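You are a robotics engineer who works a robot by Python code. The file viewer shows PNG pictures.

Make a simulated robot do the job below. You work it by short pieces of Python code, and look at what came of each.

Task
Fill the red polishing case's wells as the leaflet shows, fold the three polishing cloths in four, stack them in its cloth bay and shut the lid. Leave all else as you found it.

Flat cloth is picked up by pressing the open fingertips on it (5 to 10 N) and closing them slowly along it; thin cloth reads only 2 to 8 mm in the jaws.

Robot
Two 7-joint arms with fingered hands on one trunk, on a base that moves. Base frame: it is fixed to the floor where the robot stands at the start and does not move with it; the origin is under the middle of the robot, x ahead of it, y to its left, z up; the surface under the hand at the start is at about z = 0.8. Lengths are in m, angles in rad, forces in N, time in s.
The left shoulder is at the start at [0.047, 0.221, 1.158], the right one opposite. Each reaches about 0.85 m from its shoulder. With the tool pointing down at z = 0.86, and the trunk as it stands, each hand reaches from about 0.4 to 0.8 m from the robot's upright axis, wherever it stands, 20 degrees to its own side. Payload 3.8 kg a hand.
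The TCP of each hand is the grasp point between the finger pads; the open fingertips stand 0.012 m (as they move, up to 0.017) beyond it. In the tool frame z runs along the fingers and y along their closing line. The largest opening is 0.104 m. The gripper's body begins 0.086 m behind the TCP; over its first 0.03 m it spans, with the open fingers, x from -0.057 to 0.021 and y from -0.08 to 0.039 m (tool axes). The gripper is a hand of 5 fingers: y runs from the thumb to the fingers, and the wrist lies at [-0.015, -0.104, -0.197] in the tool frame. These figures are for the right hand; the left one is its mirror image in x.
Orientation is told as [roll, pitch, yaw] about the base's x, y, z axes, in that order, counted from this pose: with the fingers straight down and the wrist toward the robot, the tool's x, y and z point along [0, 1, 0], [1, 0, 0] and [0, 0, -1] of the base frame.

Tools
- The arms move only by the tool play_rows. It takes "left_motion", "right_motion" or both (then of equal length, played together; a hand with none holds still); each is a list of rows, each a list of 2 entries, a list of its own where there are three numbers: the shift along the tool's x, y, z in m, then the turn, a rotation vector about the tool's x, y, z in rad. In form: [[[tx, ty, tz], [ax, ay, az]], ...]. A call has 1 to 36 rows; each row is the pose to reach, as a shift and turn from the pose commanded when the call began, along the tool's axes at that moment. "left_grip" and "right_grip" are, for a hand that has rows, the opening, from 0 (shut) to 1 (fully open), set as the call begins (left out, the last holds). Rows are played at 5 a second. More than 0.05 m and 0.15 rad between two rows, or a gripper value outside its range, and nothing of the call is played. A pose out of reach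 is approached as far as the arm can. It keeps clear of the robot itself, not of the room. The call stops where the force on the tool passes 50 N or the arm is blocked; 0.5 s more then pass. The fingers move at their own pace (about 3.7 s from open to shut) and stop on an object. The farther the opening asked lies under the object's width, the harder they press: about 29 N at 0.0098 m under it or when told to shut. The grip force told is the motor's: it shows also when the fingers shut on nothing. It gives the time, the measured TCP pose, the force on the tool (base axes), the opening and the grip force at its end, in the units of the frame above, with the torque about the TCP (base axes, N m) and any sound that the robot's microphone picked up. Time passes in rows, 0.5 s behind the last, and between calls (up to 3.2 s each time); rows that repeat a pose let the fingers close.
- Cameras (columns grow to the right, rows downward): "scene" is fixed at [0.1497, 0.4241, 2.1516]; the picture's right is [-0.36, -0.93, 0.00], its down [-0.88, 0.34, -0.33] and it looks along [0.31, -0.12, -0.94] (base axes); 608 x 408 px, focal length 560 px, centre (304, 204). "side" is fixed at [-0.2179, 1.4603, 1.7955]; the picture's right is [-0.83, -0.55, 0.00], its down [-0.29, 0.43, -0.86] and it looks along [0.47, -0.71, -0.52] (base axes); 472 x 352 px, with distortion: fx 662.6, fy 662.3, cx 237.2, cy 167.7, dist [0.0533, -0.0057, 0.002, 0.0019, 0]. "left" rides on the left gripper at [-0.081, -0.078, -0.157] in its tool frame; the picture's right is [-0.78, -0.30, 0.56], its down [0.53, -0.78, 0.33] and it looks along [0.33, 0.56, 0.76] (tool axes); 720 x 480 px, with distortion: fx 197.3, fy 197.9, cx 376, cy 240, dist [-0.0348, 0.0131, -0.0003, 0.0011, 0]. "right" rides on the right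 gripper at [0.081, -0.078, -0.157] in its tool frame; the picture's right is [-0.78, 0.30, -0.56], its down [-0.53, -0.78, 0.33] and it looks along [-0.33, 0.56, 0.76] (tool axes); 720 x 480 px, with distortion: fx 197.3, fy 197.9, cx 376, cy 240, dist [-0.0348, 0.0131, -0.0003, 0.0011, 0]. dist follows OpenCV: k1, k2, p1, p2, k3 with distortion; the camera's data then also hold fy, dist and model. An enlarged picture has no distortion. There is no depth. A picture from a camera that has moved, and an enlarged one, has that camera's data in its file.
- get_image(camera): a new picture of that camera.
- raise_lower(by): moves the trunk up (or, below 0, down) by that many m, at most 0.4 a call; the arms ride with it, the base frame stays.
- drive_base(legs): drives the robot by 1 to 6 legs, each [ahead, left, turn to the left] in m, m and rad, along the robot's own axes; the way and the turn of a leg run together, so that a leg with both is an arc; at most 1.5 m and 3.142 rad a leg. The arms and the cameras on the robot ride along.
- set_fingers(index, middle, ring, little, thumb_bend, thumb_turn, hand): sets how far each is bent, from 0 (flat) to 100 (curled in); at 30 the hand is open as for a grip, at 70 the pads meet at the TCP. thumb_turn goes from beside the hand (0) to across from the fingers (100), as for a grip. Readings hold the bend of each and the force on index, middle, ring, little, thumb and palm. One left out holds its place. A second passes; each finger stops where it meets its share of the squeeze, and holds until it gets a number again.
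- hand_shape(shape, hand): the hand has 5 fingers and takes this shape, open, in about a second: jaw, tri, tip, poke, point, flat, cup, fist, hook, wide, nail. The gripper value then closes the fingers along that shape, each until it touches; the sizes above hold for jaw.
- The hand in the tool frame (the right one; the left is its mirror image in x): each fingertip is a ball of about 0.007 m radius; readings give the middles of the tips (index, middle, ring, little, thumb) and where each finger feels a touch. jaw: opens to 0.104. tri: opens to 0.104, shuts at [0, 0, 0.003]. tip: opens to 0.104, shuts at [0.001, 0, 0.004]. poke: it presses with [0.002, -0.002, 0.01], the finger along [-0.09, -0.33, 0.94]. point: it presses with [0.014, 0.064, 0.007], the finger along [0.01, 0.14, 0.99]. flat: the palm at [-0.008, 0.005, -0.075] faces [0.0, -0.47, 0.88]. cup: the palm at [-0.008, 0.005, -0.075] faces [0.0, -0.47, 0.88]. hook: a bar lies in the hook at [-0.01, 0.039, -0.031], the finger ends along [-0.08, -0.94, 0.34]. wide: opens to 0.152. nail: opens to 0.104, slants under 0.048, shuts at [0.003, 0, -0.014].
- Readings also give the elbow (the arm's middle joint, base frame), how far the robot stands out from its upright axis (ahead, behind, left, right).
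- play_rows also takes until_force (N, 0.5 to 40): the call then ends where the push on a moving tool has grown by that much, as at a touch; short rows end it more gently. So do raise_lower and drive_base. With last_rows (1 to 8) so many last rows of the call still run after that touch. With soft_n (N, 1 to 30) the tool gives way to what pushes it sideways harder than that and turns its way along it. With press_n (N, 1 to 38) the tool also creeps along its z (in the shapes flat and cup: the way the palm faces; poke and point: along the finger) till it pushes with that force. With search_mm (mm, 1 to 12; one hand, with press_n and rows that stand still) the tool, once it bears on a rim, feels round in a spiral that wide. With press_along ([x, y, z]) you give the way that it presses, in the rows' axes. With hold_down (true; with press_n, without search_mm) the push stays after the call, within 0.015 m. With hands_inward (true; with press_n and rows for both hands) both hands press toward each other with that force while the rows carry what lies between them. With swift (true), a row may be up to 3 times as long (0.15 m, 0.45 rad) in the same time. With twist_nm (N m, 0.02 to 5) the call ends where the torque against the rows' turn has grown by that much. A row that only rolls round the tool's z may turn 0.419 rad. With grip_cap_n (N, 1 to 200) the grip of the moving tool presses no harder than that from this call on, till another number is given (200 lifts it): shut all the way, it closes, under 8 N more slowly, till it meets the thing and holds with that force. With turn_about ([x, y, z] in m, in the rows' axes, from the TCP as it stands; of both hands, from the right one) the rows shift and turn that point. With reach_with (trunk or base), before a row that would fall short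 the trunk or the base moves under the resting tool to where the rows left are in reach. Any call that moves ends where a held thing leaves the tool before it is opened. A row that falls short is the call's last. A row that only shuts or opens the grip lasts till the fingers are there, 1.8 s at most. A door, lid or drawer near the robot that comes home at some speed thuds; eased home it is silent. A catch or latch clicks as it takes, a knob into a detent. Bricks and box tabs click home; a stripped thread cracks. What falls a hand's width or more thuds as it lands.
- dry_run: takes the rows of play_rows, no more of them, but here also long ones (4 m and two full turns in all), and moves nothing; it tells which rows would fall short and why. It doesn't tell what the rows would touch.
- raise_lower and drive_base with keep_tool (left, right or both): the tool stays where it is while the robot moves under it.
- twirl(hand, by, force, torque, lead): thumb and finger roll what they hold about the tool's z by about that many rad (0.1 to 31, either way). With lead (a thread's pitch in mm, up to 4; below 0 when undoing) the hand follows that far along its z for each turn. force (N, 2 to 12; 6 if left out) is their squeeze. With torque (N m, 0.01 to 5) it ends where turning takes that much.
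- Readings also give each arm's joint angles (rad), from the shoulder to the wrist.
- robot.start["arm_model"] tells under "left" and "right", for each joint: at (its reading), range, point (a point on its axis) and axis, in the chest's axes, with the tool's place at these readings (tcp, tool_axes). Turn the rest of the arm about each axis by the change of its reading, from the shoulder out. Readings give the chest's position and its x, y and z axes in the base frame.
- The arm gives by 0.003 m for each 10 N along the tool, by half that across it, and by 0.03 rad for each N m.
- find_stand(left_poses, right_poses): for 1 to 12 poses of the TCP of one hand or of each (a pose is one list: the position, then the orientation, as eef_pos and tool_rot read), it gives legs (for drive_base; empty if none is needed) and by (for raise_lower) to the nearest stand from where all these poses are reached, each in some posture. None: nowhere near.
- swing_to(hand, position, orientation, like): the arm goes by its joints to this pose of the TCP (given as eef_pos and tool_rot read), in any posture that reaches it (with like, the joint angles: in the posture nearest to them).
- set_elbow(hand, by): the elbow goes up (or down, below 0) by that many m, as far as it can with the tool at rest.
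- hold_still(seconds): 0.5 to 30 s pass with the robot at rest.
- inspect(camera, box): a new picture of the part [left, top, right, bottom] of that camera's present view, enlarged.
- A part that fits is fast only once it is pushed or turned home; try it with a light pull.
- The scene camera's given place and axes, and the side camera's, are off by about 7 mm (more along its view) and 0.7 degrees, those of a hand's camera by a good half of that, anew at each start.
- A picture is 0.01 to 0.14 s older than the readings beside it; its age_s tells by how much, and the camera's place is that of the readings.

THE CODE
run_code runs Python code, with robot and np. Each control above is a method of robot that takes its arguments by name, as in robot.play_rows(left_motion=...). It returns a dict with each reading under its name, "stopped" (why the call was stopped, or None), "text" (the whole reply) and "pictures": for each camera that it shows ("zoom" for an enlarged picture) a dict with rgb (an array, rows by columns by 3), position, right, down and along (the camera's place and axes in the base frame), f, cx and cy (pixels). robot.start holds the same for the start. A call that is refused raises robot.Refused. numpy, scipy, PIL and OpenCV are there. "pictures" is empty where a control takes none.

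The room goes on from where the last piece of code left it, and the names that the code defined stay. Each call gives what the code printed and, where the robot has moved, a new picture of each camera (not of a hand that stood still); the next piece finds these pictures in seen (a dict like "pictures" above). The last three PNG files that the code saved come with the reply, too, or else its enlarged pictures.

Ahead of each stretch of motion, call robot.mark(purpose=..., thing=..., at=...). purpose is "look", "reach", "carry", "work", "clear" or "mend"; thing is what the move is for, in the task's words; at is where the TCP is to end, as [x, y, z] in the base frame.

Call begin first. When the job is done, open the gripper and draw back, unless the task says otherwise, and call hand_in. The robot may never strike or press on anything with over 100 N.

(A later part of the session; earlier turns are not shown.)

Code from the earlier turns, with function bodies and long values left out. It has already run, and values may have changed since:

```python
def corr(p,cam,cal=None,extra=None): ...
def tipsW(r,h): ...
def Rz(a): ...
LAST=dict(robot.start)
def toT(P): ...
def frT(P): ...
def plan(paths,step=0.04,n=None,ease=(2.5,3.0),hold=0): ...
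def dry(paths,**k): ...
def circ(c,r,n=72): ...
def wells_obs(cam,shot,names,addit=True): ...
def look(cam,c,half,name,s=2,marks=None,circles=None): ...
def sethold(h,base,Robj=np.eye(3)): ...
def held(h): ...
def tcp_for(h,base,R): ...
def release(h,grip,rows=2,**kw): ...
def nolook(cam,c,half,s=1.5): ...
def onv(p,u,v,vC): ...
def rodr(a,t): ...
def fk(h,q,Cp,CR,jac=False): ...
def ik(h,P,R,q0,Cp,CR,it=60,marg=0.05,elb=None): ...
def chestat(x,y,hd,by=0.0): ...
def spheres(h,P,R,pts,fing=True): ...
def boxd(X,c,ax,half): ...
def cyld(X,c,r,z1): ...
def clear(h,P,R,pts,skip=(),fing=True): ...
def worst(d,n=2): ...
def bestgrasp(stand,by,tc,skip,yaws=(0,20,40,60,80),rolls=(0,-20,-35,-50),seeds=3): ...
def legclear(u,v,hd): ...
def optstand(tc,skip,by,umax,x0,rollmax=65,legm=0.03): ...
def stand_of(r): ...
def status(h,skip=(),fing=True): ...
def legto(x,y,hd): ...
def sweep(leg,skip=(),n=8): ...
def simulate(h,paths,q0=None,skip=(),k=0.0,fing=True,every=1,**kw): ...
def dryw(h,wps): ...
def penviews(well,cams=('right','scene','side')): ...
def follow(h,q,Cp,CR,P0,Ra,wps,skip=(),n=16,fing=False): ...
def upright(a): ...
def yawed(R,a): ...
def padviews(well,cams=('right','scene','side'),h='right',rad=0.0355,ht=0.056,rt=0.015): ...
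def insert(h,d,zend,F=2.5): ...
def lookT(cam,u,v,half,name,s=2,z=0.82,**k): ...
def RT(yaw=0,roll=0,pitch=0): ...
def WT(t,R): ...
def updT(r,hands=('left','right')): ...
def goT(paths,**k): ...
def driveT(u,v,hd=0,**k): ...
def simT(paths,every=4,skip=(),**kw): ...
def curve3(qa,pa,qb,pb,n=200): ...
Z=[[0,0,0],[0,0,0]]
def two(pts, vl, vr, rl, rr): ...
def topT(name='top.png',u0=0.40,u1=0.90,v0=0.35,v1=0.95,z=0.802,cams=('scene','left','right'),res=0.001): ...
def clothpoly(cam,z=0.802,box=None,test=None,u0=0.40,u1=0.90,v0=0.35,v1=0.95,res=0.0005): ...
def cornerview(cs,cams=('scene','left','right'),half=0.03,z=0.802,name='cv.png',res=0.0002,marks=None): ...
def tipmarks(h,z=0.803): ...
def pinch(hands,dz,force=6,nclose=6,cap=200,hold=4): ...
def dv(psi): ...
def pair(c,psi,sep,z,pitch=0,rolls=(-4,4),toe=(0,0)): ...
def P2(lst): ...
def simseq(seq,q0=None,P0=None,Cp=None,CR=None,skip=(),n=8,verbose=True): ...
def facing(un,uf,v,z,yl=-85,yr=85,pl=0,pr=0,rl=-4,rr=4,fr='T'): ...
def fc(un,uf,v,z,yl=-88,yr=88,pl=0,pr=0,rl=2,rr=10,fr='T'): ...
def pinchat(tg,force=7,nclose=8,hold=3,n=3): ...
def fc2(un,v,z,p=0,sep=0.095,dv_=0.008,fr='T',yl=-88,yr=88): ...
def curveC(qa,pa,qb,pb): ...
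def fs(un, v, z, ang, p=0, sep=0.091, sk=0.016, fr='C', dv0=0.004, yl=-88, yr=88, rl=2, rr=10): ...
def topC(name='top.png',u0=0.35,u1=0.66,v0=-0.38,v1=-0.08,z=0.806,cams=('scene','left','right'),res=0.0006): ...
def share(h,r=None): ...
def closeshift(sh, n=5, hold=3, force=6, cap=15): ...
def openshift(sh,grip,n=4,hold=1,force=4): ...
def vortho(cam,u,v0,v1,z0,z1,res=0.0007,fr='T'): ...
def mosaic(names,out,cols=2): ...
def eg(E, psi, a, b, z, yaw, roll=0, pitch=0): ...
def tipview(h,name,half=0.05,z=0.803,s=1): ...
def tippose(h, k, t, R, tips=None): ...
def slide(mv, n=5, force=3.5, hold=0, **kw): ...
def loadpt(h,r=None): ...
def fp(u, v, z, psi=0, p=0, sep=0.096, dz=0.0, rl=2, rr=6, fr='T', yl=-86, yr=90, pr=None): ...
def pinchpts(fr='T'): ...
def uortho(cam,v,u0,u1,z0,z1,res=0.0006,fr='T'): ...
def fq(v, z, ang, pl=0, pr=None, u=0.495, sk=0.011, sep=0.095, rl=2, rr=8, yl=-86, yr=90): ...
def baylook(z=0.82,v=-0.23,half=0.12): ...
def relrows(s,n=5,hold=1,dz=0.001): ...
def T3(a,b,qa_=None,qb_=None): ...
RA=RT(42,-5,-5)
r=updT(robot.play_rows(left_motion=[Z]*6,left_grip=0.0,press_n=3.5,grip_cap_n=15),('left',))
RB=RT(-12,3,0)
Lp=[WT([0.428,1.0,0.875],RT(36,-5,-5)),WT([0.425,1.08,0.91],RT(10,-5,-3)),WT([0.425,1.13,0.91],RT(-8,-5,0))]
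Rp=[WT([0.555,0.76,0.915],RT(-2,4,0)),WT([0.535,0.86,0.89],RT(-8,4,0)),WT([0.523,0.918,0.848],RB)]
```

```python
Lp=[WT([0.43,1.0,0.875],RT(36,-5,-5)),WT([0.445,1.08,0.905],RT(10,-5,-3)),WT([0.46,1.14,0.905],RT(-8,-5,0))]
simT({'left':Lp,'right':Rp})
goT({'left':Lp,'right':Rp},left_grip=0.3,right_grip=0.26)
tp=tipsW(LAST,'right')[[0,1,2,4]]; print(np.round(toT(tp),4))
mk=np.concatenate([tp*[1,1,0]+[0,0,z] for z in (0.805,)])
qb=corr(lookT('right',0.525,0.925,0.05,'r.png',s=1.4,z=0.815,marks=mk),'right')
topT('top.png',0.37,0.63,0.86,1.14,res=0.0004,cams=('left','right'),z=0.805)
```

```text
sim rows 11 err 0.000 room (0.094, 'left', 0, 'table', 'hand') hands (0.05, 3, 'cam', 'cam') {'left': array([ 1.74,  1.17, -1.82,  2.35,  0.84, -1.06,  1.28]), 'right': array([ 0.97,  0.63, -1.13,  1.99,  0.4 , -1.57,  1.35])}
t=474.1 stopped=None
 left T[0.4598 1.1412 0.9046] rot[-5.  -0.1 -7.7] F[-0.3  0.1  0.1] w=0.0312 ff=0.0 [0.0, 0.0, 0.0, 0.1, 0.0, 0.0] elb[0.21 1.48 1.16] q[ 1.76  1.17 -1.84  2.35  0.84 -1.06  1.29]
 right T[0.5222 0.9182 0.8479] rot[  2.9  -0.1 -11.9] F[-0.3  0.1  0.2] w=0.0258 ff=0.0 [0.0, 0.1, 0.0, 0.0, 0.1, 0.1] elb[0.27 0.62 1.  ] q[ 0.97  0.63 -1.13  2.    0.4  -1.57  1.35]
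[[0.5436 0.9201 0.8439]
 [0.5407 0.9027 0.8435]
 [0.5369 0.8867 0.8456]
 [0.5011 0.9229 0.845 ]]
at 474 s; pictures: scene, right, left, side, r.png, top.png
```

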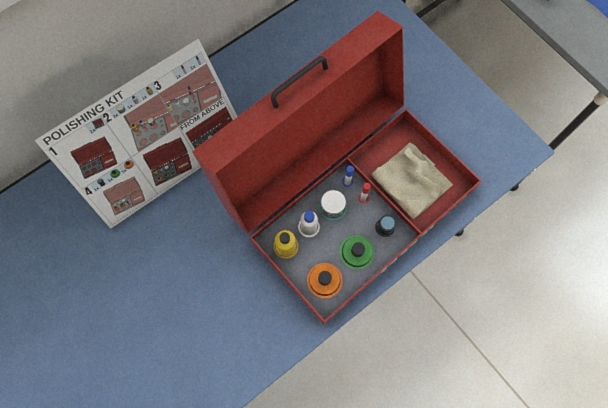

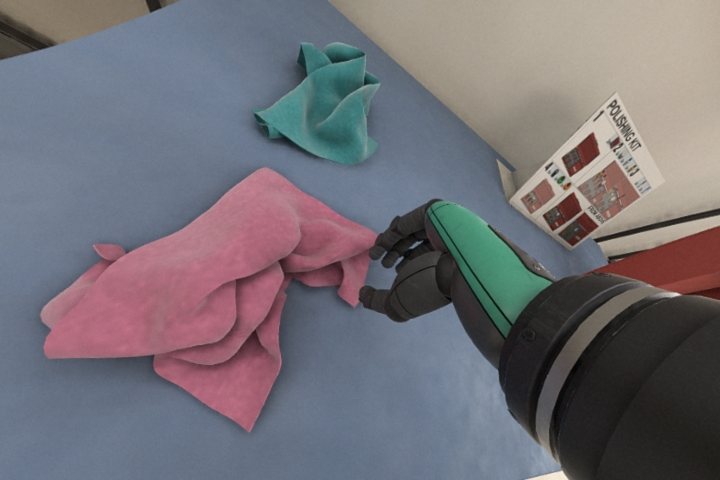

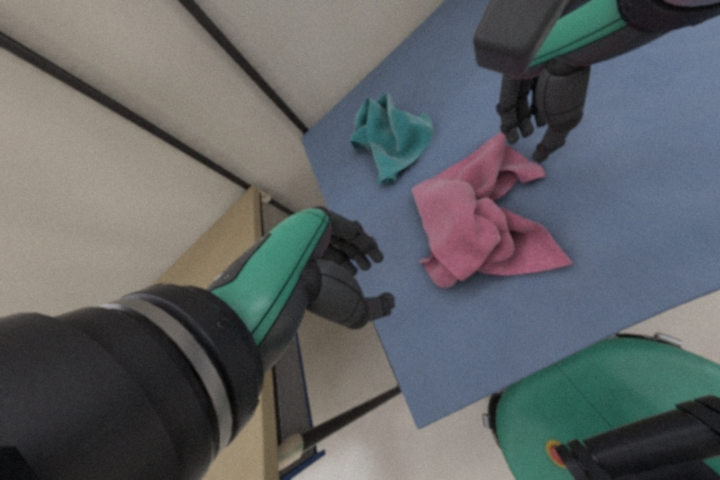

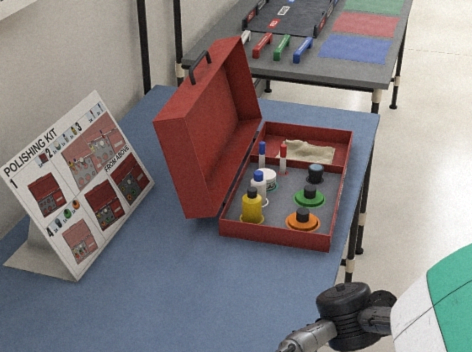

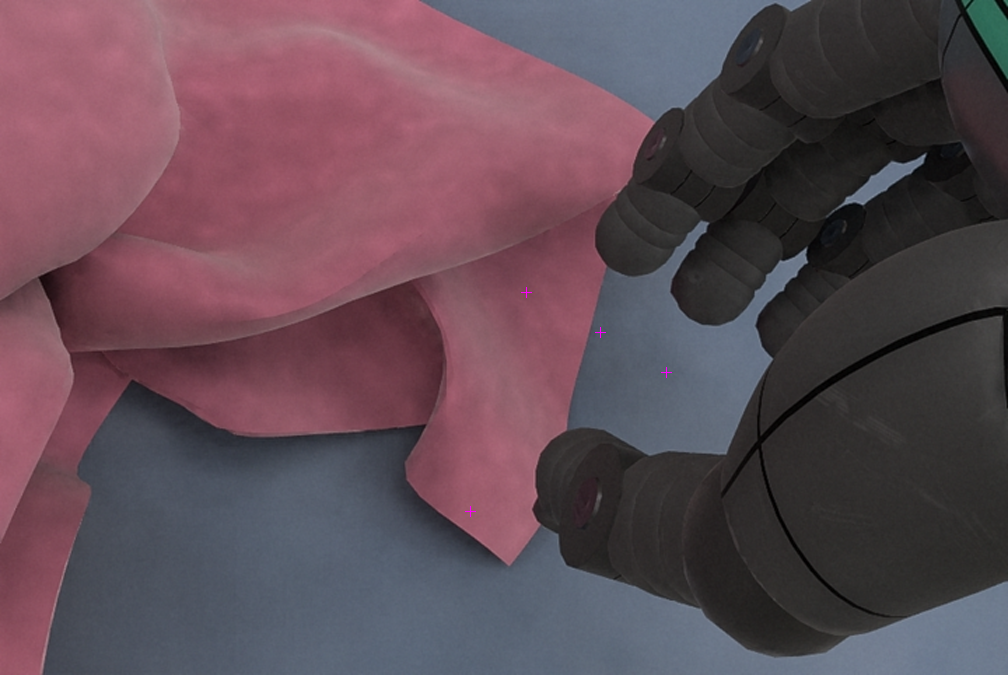

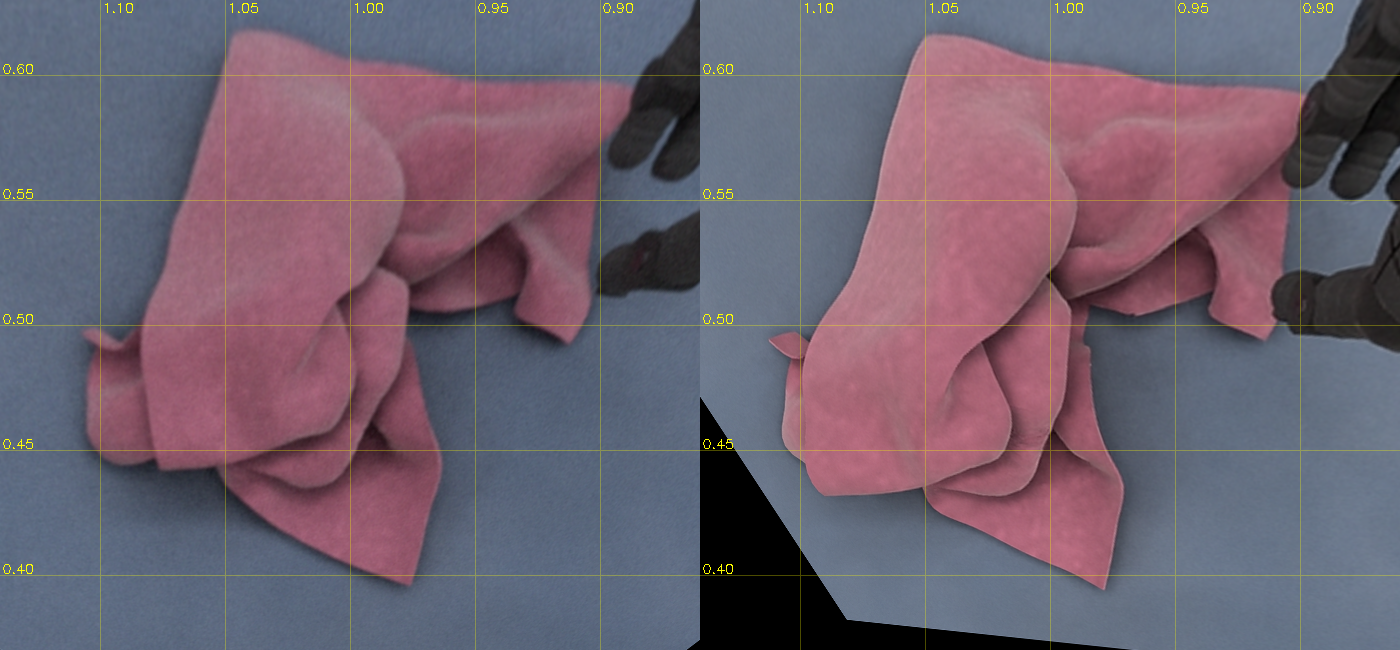

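```python
rows,_=plan({'right':[WT([0.5255,0.92,0.83],RB),WT([0.526,0.9205,0.8145],RB)]},n=4,hold=4,ease=(1.0,2.0))
updT(robot.play_rows(**rows,press_n=6.5),('right',)); loadpt('right')
lookT('right',0.525,0.925,0.04,'r0.png',s=1,z=0.815,marks=tipmarks('right'))
r=updT(robot.play_rows(right_motion=[Z]*7,right_grip=0.0,press_n=6.5,grip_cap_n=200),('right',)); print(r['right_fingertips'])
lookT('right',0.525,0.925,0.04,'r.png',s=1,z=0.815); lookT('left',0.525,0.925,0.04,'l.png',s=1,z=0.815); mosaic(['r0.png','r.png','l.png'],'m.png')
```

```text
t=475.8 stopped=None
 right T[0.5272 0.9214 0.8142] rot[  3.1  -0.3 -11.9] F[-0.2 -0.2  6.2] w=0.0272 ff=0.0 [0.0, 0.1, 0.0, 0.0, 0.0, 0.0] elb[0.26 0.63 0.99] q[ 0.92  0.61 -1.16  1.93  0.34 -1.49  1.36]
  * left_mean force: [-0.28, -0.14, 0.32]
  * right_mean force: [-0.46, -0.61, 10.5]
right Fz 6.2  load at x -0.0091 y 0.0090  finger share 0.73
t=478.8 stopped=None
 right T[0.5263 0.9204 0.813 ] rot[  3.1  -0.4 -11.9] F[-0.6 -0.9  7.1] w=0.0000 ff=29.5 [0.0, 0.0, 0.1, 0.0, 0.0, 0.0] elb[0.26 0.63 0.99] q[ 0.92  0.61 -1.16  1.93  0.34 -1.49  1.36]
  * left_mean force: [-0.24, -0.2, 0.3]
  * right_mean force: [-0.51, -0.52, 5.83]
[[0.0077, 0.002, 0.0039], [-0.0084, 0.0011, 0.0034], [-0.0275, 0.0004, 0.0004], [-0.0428, 0.0024, -0.0123], [0.0005, 0.0003, 0.0015]]
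at 479 s; pictures: scene, right, side, r.png, l.png, m.png
```

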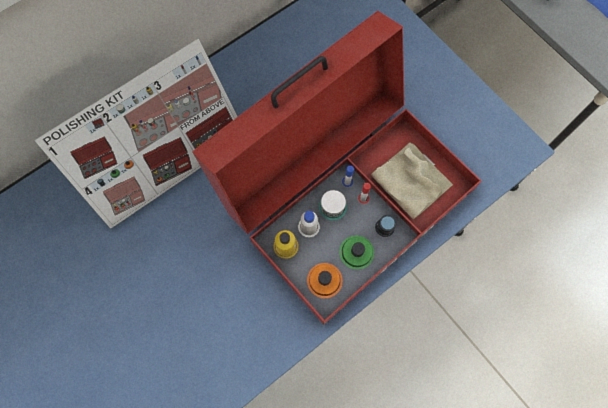

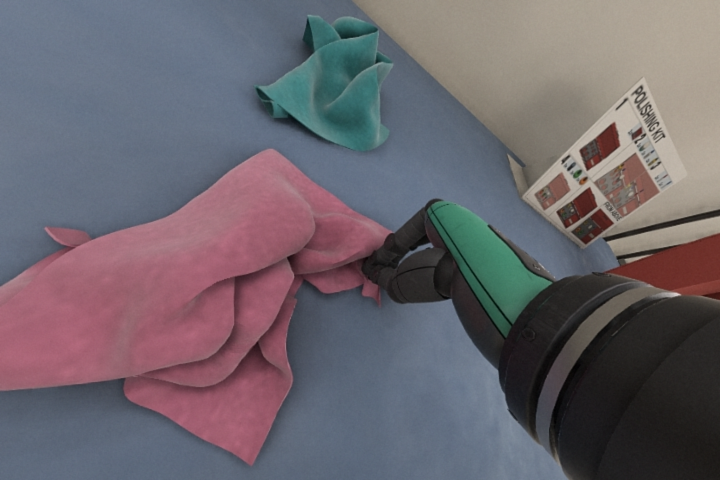

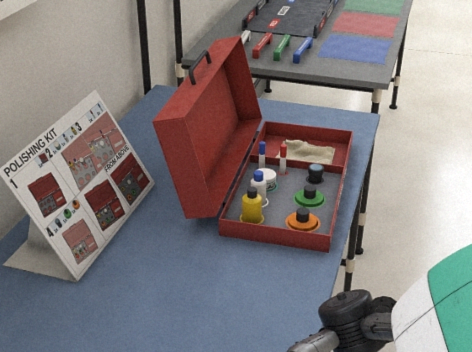

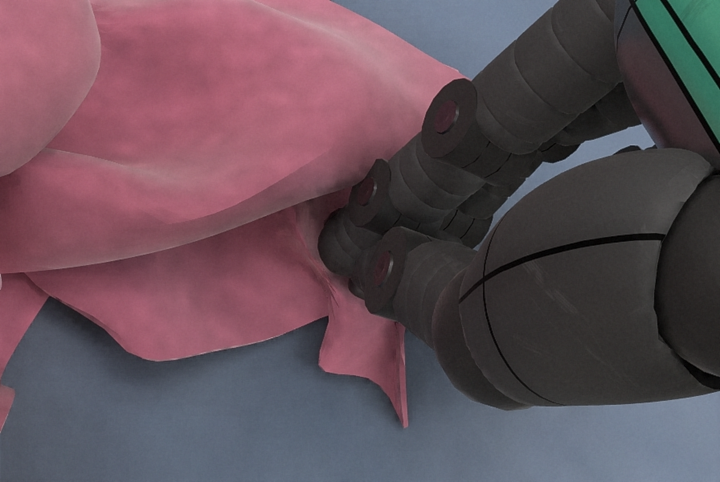

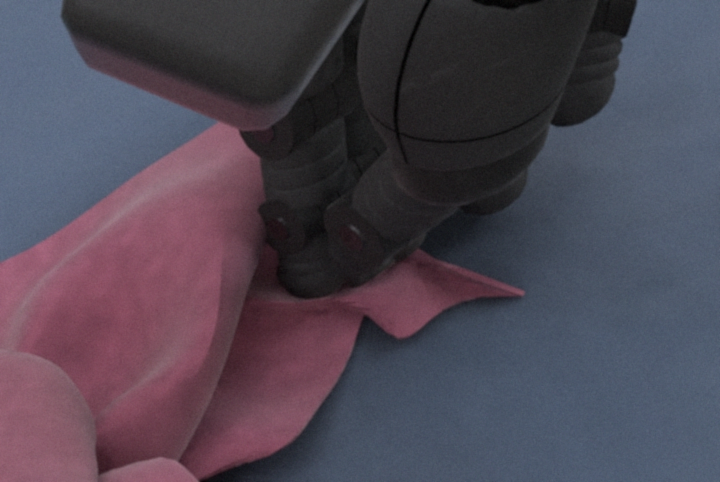

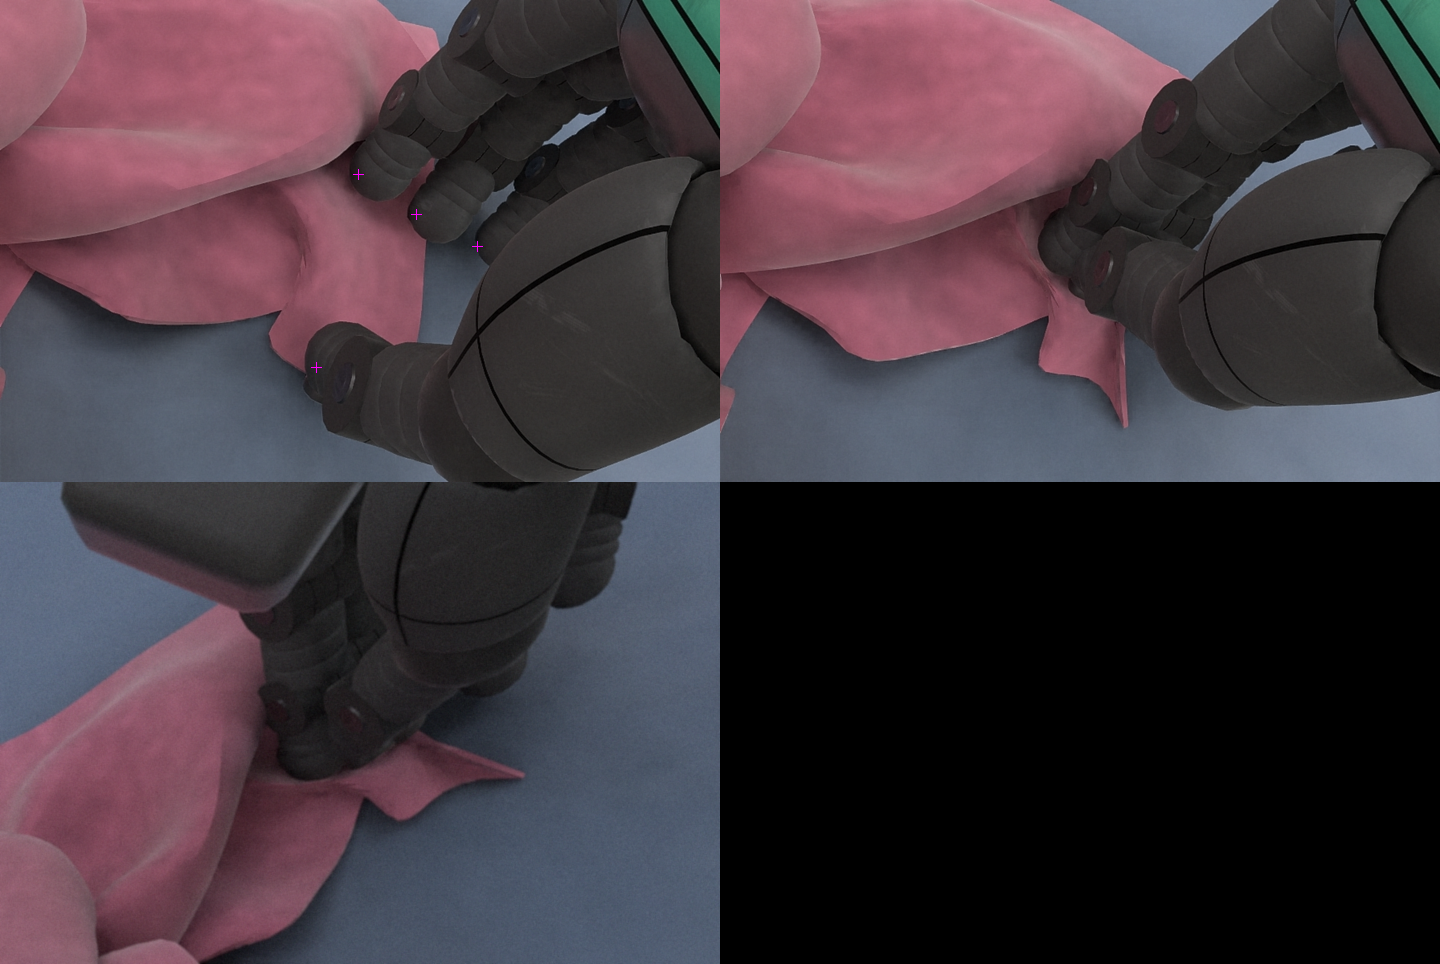

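```python
goT({'right':[WT([0.525,0.919,0.836],RB)]},n=3,hold=1,grip_cap_n=15)
print(LAST['right_fingertips'])
qb=corr(lookT('right',0.525,0.925,0.04,'r.png',s=1,z=0.815),'right'); qa=corr(lookT('left',0.525,0.925,0.04,'l.png',s=1,z=0.815),'left'); mosaic(['l.png','r.png'],'m.png')
```

```text
t=480.1 stopped=None
 right T[0.5246 0.9197 0.8338] rot[  3.2   0.3 -12.3] F[-0.2  0.1  0. ] w=0.0000 ff=2.6 [0.1, 0.1, 0.1, 0.0, 0.1, 0.0] elb[0.26 0.63 0.99] q[ 0.94  0.62 -1.13  1.96  0.38 -1.54  1.35]
[[0.0064, 0.0032, 0.0036], [-0.0109, 0.0023, 0.0034], [-0.0275, 0.0043, -0.0002], [-0.0418, 0.0046, -0.0122], [-0.0015, -0.0003, 0.0006]]
at 480 s; pictures: scene, right, side, r.png, l.png, m.png
```

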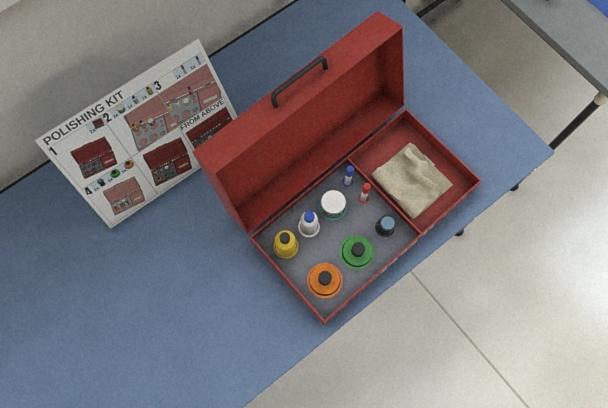

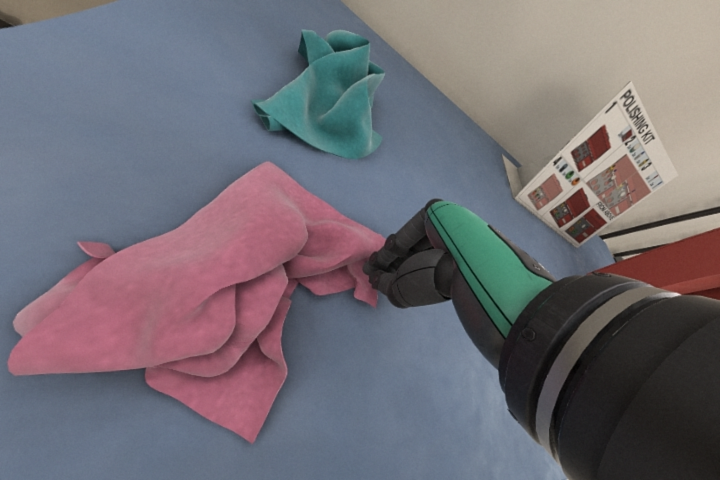

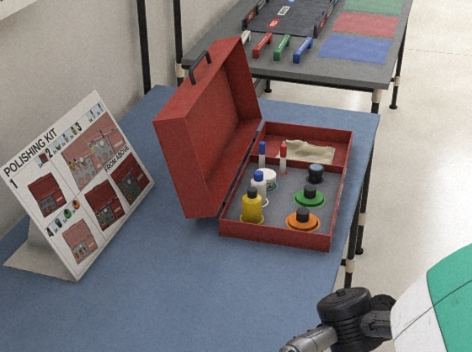

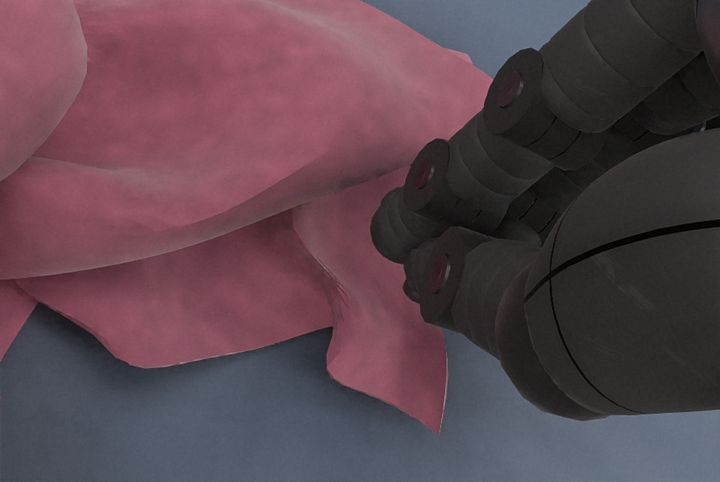

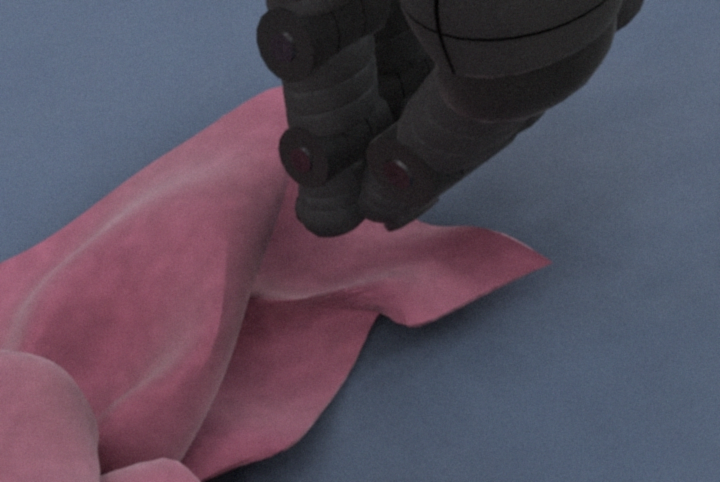

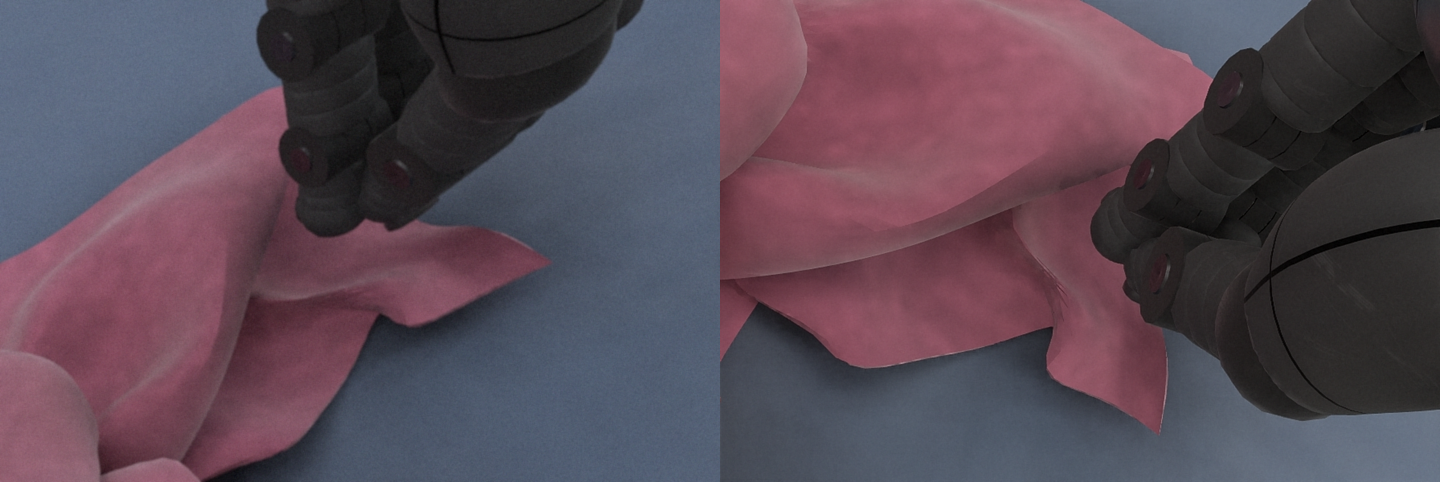

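```python
print('B',T3((549,264),(439,432))); print('bend',T3((412,326),(328,372))); print('pleat',T3((378,314),(333,328)))
print(curve3(qa,[(520,243),(490,230),(450,226),(425,222)],qb,[(439,432),(446,400),(447,360),(444,330),(440,310)]))
cornerview([(0.52,0.92)],half=0.05,res=0.0002,z=0.803,cams=('left','right'))
```

```text
B (array([0.4979, 0.897 , 0.8054]), 0.0008)
bend (array([0.5031, 0.9252, 0.8092]), 0.001)
pleat (array([0.5128, 0.9237, 0.8045]), 0.001)
[[0.4954 0.9098 0.8266 0.    ]
 [0.504  0.9072 0.8223 0.    ]
 [0.5159 0.903  0.812  0.    ]
 [0.5205 0.9047 0.8119 0.    ]]
at 480 s; pictures: cv.png
```

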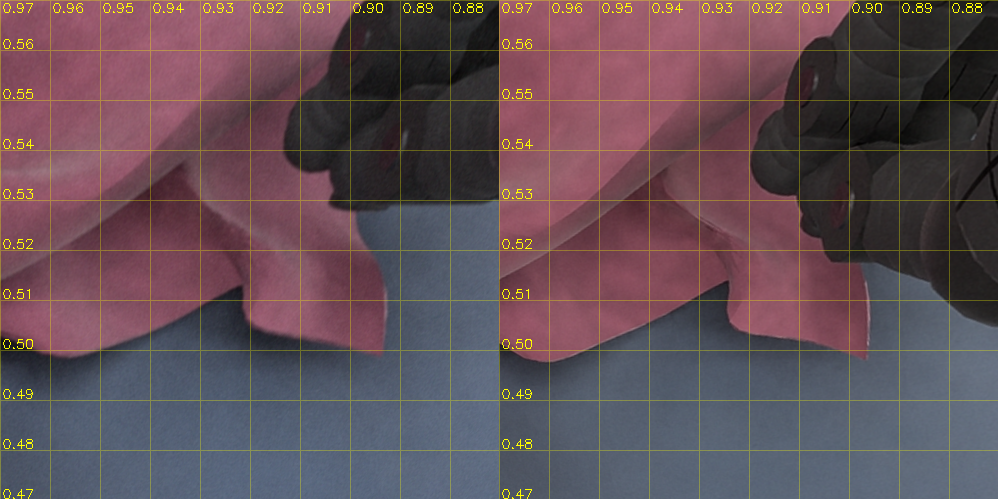

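```python
robot.mark(purpose='work',thing='pink polishing cloth, draw its corner out',at=frT([0.505,0.85,0.815]).tolist())
rows,_=plan({'right':[WT([0.511,0.914,0.825],RT(-8,0,0)),WT([0.511,0.914,0.8155],RT(-5,0,0))]},n=3,hold=2,ease=(1.0,2.0))
updT(robot.play_rows(**rows,press_n=4),('right',)); loadpt('right')
z=toT(LAST['right_eef_pos'])[2]
rows,_=plan({'right':[WT([0.506,0.88,z],RT(8,0,0)),WT([0.505,0.845,z],RT(22,0,0))]},n=7,ease=(1.5,2.0))
updT(robot.play_rows(**rows,press_n=4),('right',))
topT('top.png',0.37,0.63,0.80,1.14,res=0.0004,cams=('left','right'),z=0.805)
```

```text
t=481.8 stopped=None
 right T[0.5118 0.9139 0.8133] rot[-0.2 -0.1 -4.6] F[ 0.8 -0.2  4.5] w=0.0000 ff=14.6 [0.0, 0.1, 0.1, 0.0, 0.0, 0.0] elb[0.25 0.62 0.99] q[ 0.92  0.66 -1.18  1.99  0.36 -1.47  1.24]
  * left_mean force: [-0.21, -0.04, 0.31]
  * right_mean force: [0.94, -0.18, 6.69]
right Fz 4.5  load at x -0.0087 y -0.0016  finger share 1.30
t=483.6 stopped=None
 right T[0.5041 0.8461 0.8128] rot[ 0.  -0.1 21.9] F[-0.2  0.8  3.9] w=0.0000 ff=15.0 [0.0, 0.0, 0.0, 0.1, 0.0, 0.0] elb[0.2  0.54 1.04] q[ 0.9   1.02 -1.14  2.06  0.7  -0.99  0.71]
at 484 s; pictures: scene, right, side, top.png
```

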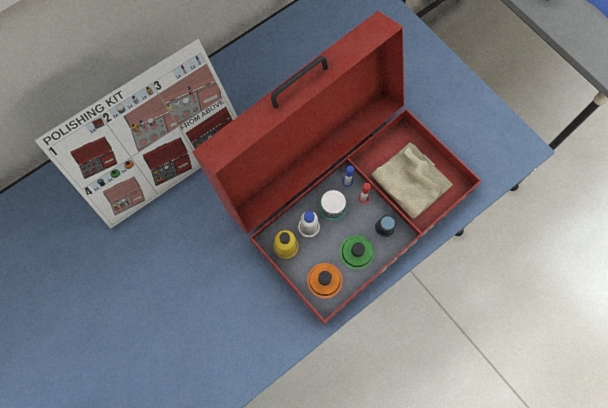

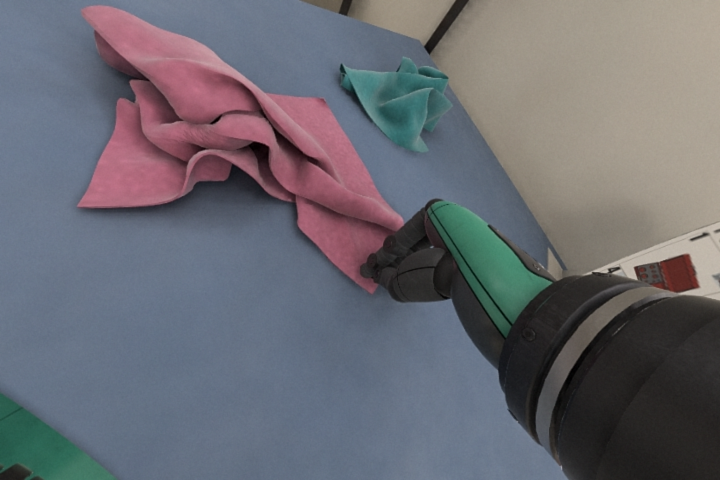

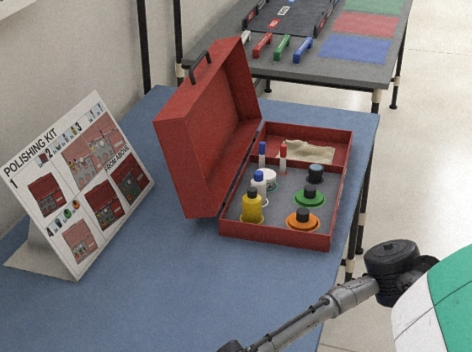

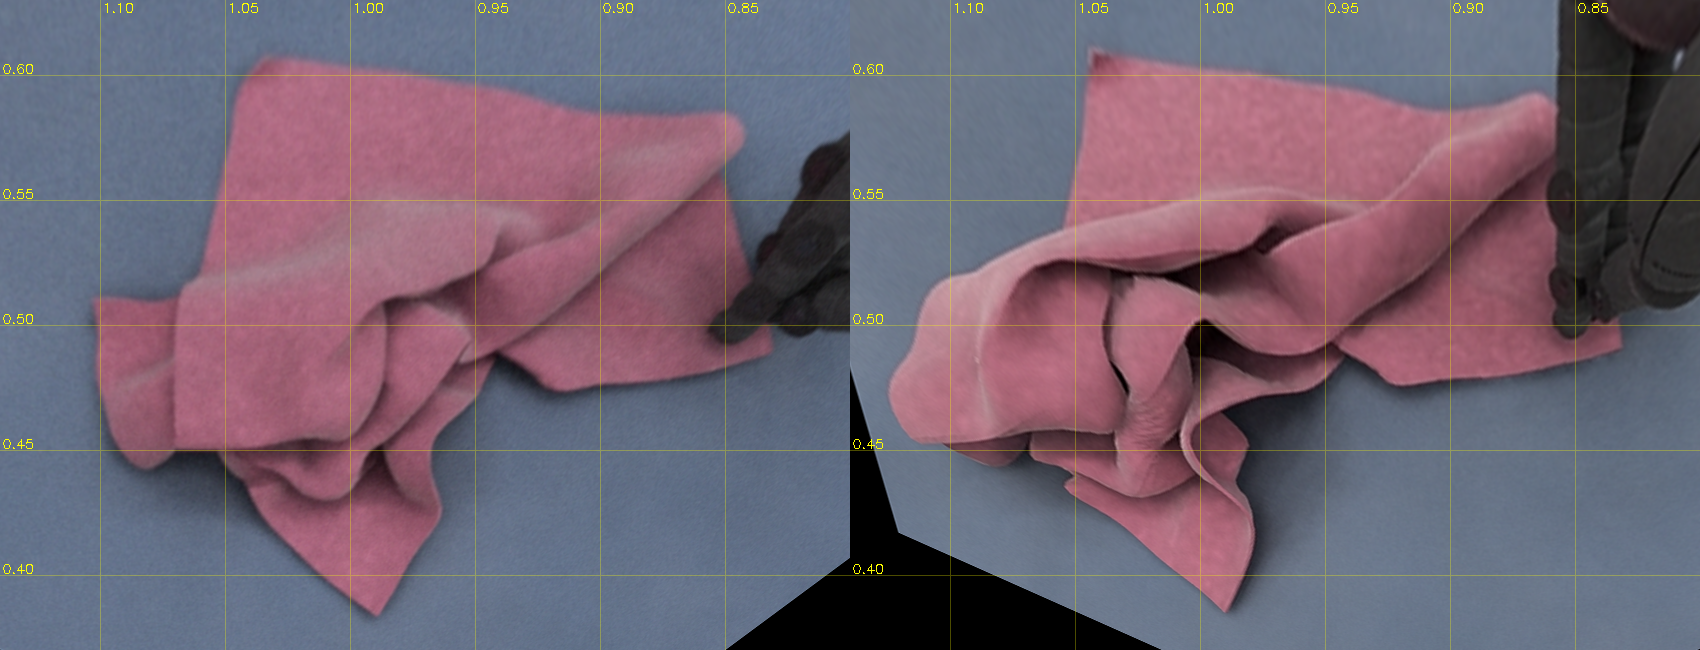

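```python
robot.mark(purpose='reach',thing='pink polishing cloth, right corner',at=frT([0.517,0.859,0.815]).tolist())
RB=RT(12,0,-1.5)
goT({'right':[WT([0.505,0.848,0.826],RT(19,0,0)),WT([0.509,0.857,0.828],RB),WT([0.511,0.858,0.822],RB)]},n=6,hold=1,right_grip=0.32)
print(np.round(toT(tipsW(LAST,'right')),4))
qb=corr(lookT('right',0.515,0.86,0.045,'r.png',s=1.4,z=0.81,marks=tipmarks('right')),'right')
```

```text
t=485.6 stopped=None
 right T[0.5109 0.8563 0.8196] rot[ 0.1 -1.1 11.9] F[-0.2  0.1  0.2] w=0.0298 ff=0.0 [0.1, 0.0, 0.0, 0.0, 0.1, 0.1] elb[0.21 0.55 1.03] q[ 0.89  0.95 -1.12  2.07  0.56 -1.14  0.93]
[[0.5321 0.867  0.8148]
 [0.5374 0.8506 0.8161]
 [0.5395 0.8352 0.8198]
 [0.5448 0.8187 0.8325]
 [0.4875 0.8508 0.8155]]
at 486 s; pictures: scene, right, side, r.png
```

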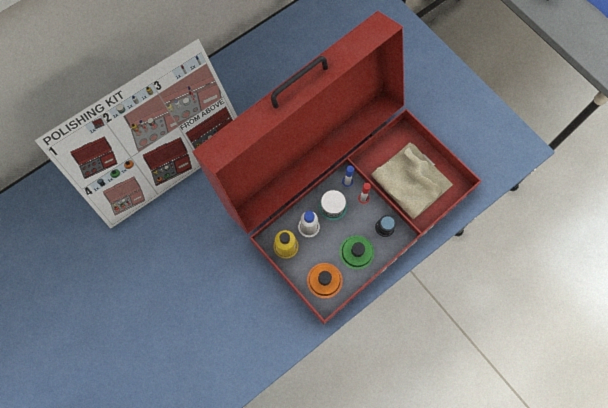

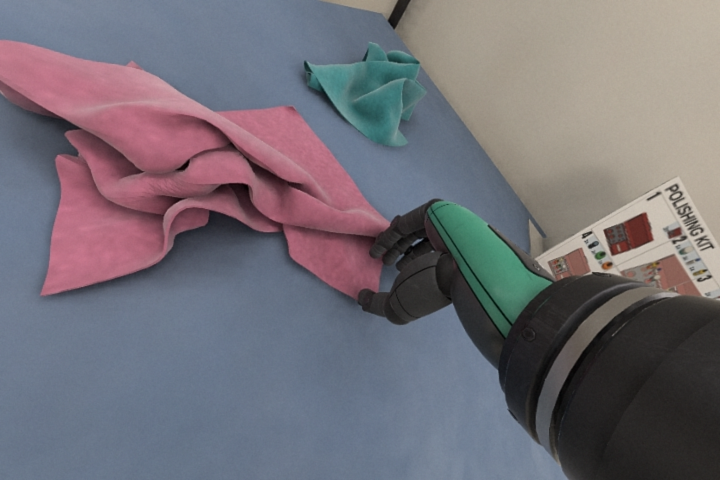

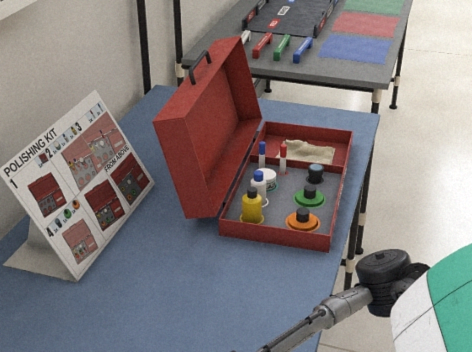

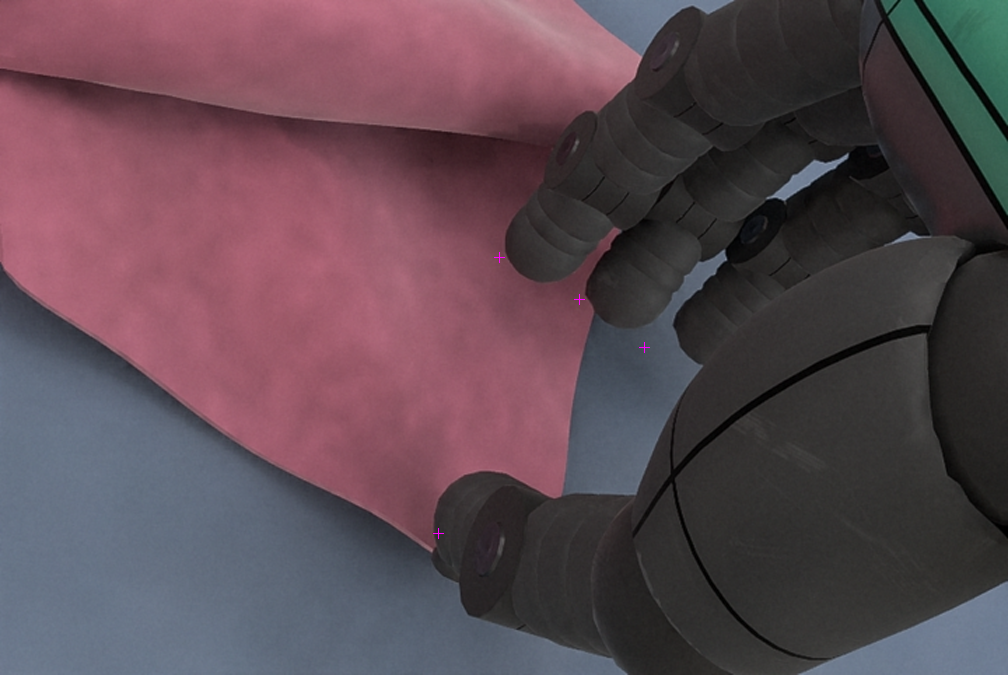

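```python
goT({'right':[WT([0.519,0.8625,0.820],RB)]},n=2,hold=1,right_grip=0.36)
rows,_=plan({'right':[WT([0.519,0.8625,0.8135],RB)]},n=2,hold=3,ease=(1.0,2.0))
updT(robot.play_rows(**rows,press_n=7),('right',)); fsr=loadpt('right')
print(np.round(toT(tipsW(LAST,'right')),4))
qb=corr(lookT('right',0.515,0.86,0.045,'r.png',s=1,z=0.81,marks=tipmarks('right')),'right')
```

```text
t=486.4 stopped=None
 right T[0.5195 0.8629 0.8202] rot[-0.3 -1.3 11.9] F[-0.4 -0.1 -0.1] w=0.0365 ff=0.0 [0.1, 0.0, 0.0, 0.0, 0.0, 0.0] elb[0.22 0.56 1.02] q[ 0.9   0.91 -1.12  2.04  0.55 -1.15  0.92]
t=487.9 stopped=None
 right T[0.5193 0.8628 0.8143] rot[ 0.  -1.7 12.4] F[-0.8 -0.3  5.9] w=0.0388 ff=0.1 [0.1, 0.1, 0.1, 0.0, 0.1, 0.0] elb[0.22 0.56 1.02] q[ 0.89  0.91 -1.12  2.04  0.54 -1.12  0.91]
  * left_mean force: [-0.19, 0.06, 0.16]
  * right_mean force: [-0.88, -0.55, 8.43]
right Fz 5.9  load at x -0.0026 y -0.0253  finger share 0.03
[[0.5438 0.8741 0.8119]
 [0.5475 0.8576 0.8114]
 [0.5503 0.8418 0.8145]
 [0.5557 0.827  0.8267]
 [0.4932 0.8571 0.8096]]
at 488 s; pictures: scene, right, side, r.png
```

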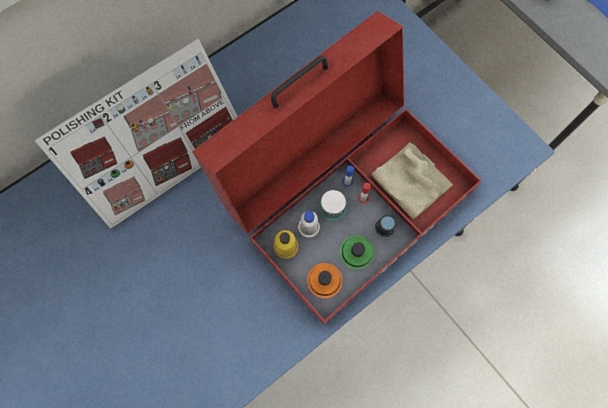

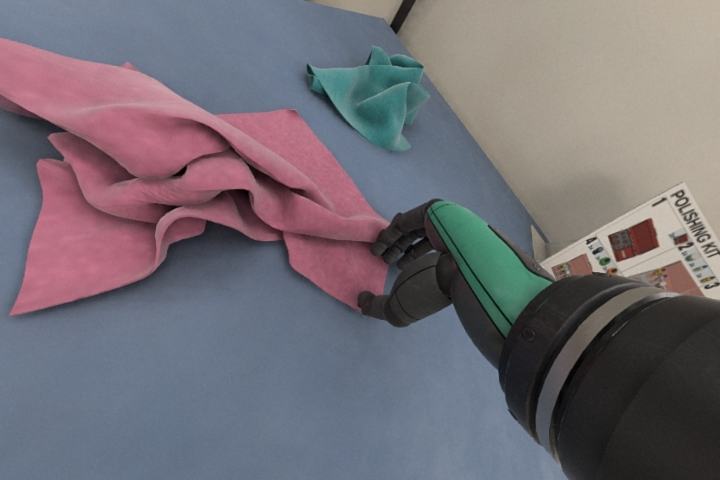

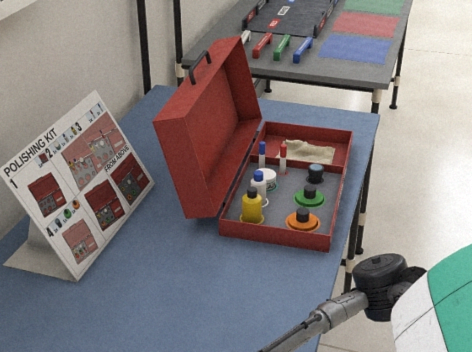

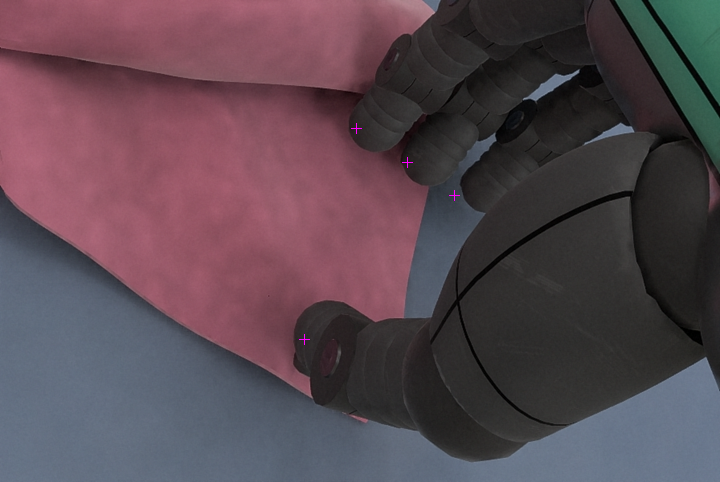

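```python
RB=RT(12,0,0.3)
rows,_=plan({'right':[WT([0.5193,0.8628,0.813],RB)]},n=2,hold=2,ease=(1.0,2.0))
updT(robot.play_rows(**rows,press_n=7.5),('right',)); fsr=loadpt('right')
if 0.25<fsr<0.75:
    r=updT(robot.play_rows(right_motion=[Z]*8,right_grip=0.0,press_n=7.5,grip_cap_n=200),('right',)); print(r['right_fingertips'])
lookT('right',0.52,0.865,0.04,'r.png',s=1,z=0.815); lookT('left',0.52,0.865,0.04,'l.png',s=1,z=0.815); mosaic(['l.png','r.png'],'m.png')
```

```text
t=489.2 stopped=None
 right T[0.5198 0.8631 0.8132] rot[ 0.1 -0.1 12. ] F[0.6 0.4 5.2] w=0.0334 ff=1.4 [0.0, 0.0, 0.0, 0.0, 0.0, 0.1] elb[0.22 0.56 1.02] q[ 0.9   0.9  -1.12  2.02  0.57 -1.14  0.9 ]
  * left_mean force: [-0.17, 0.03, 0.17]
  * right_mean force: [-0.03, -0.06, 7.15]
right Fz 5.2  load at x -0.0074 y 0.0189  finger share 0.90
at 489 s; pictures: scene, right, side, r.png, l.png, m.png
```

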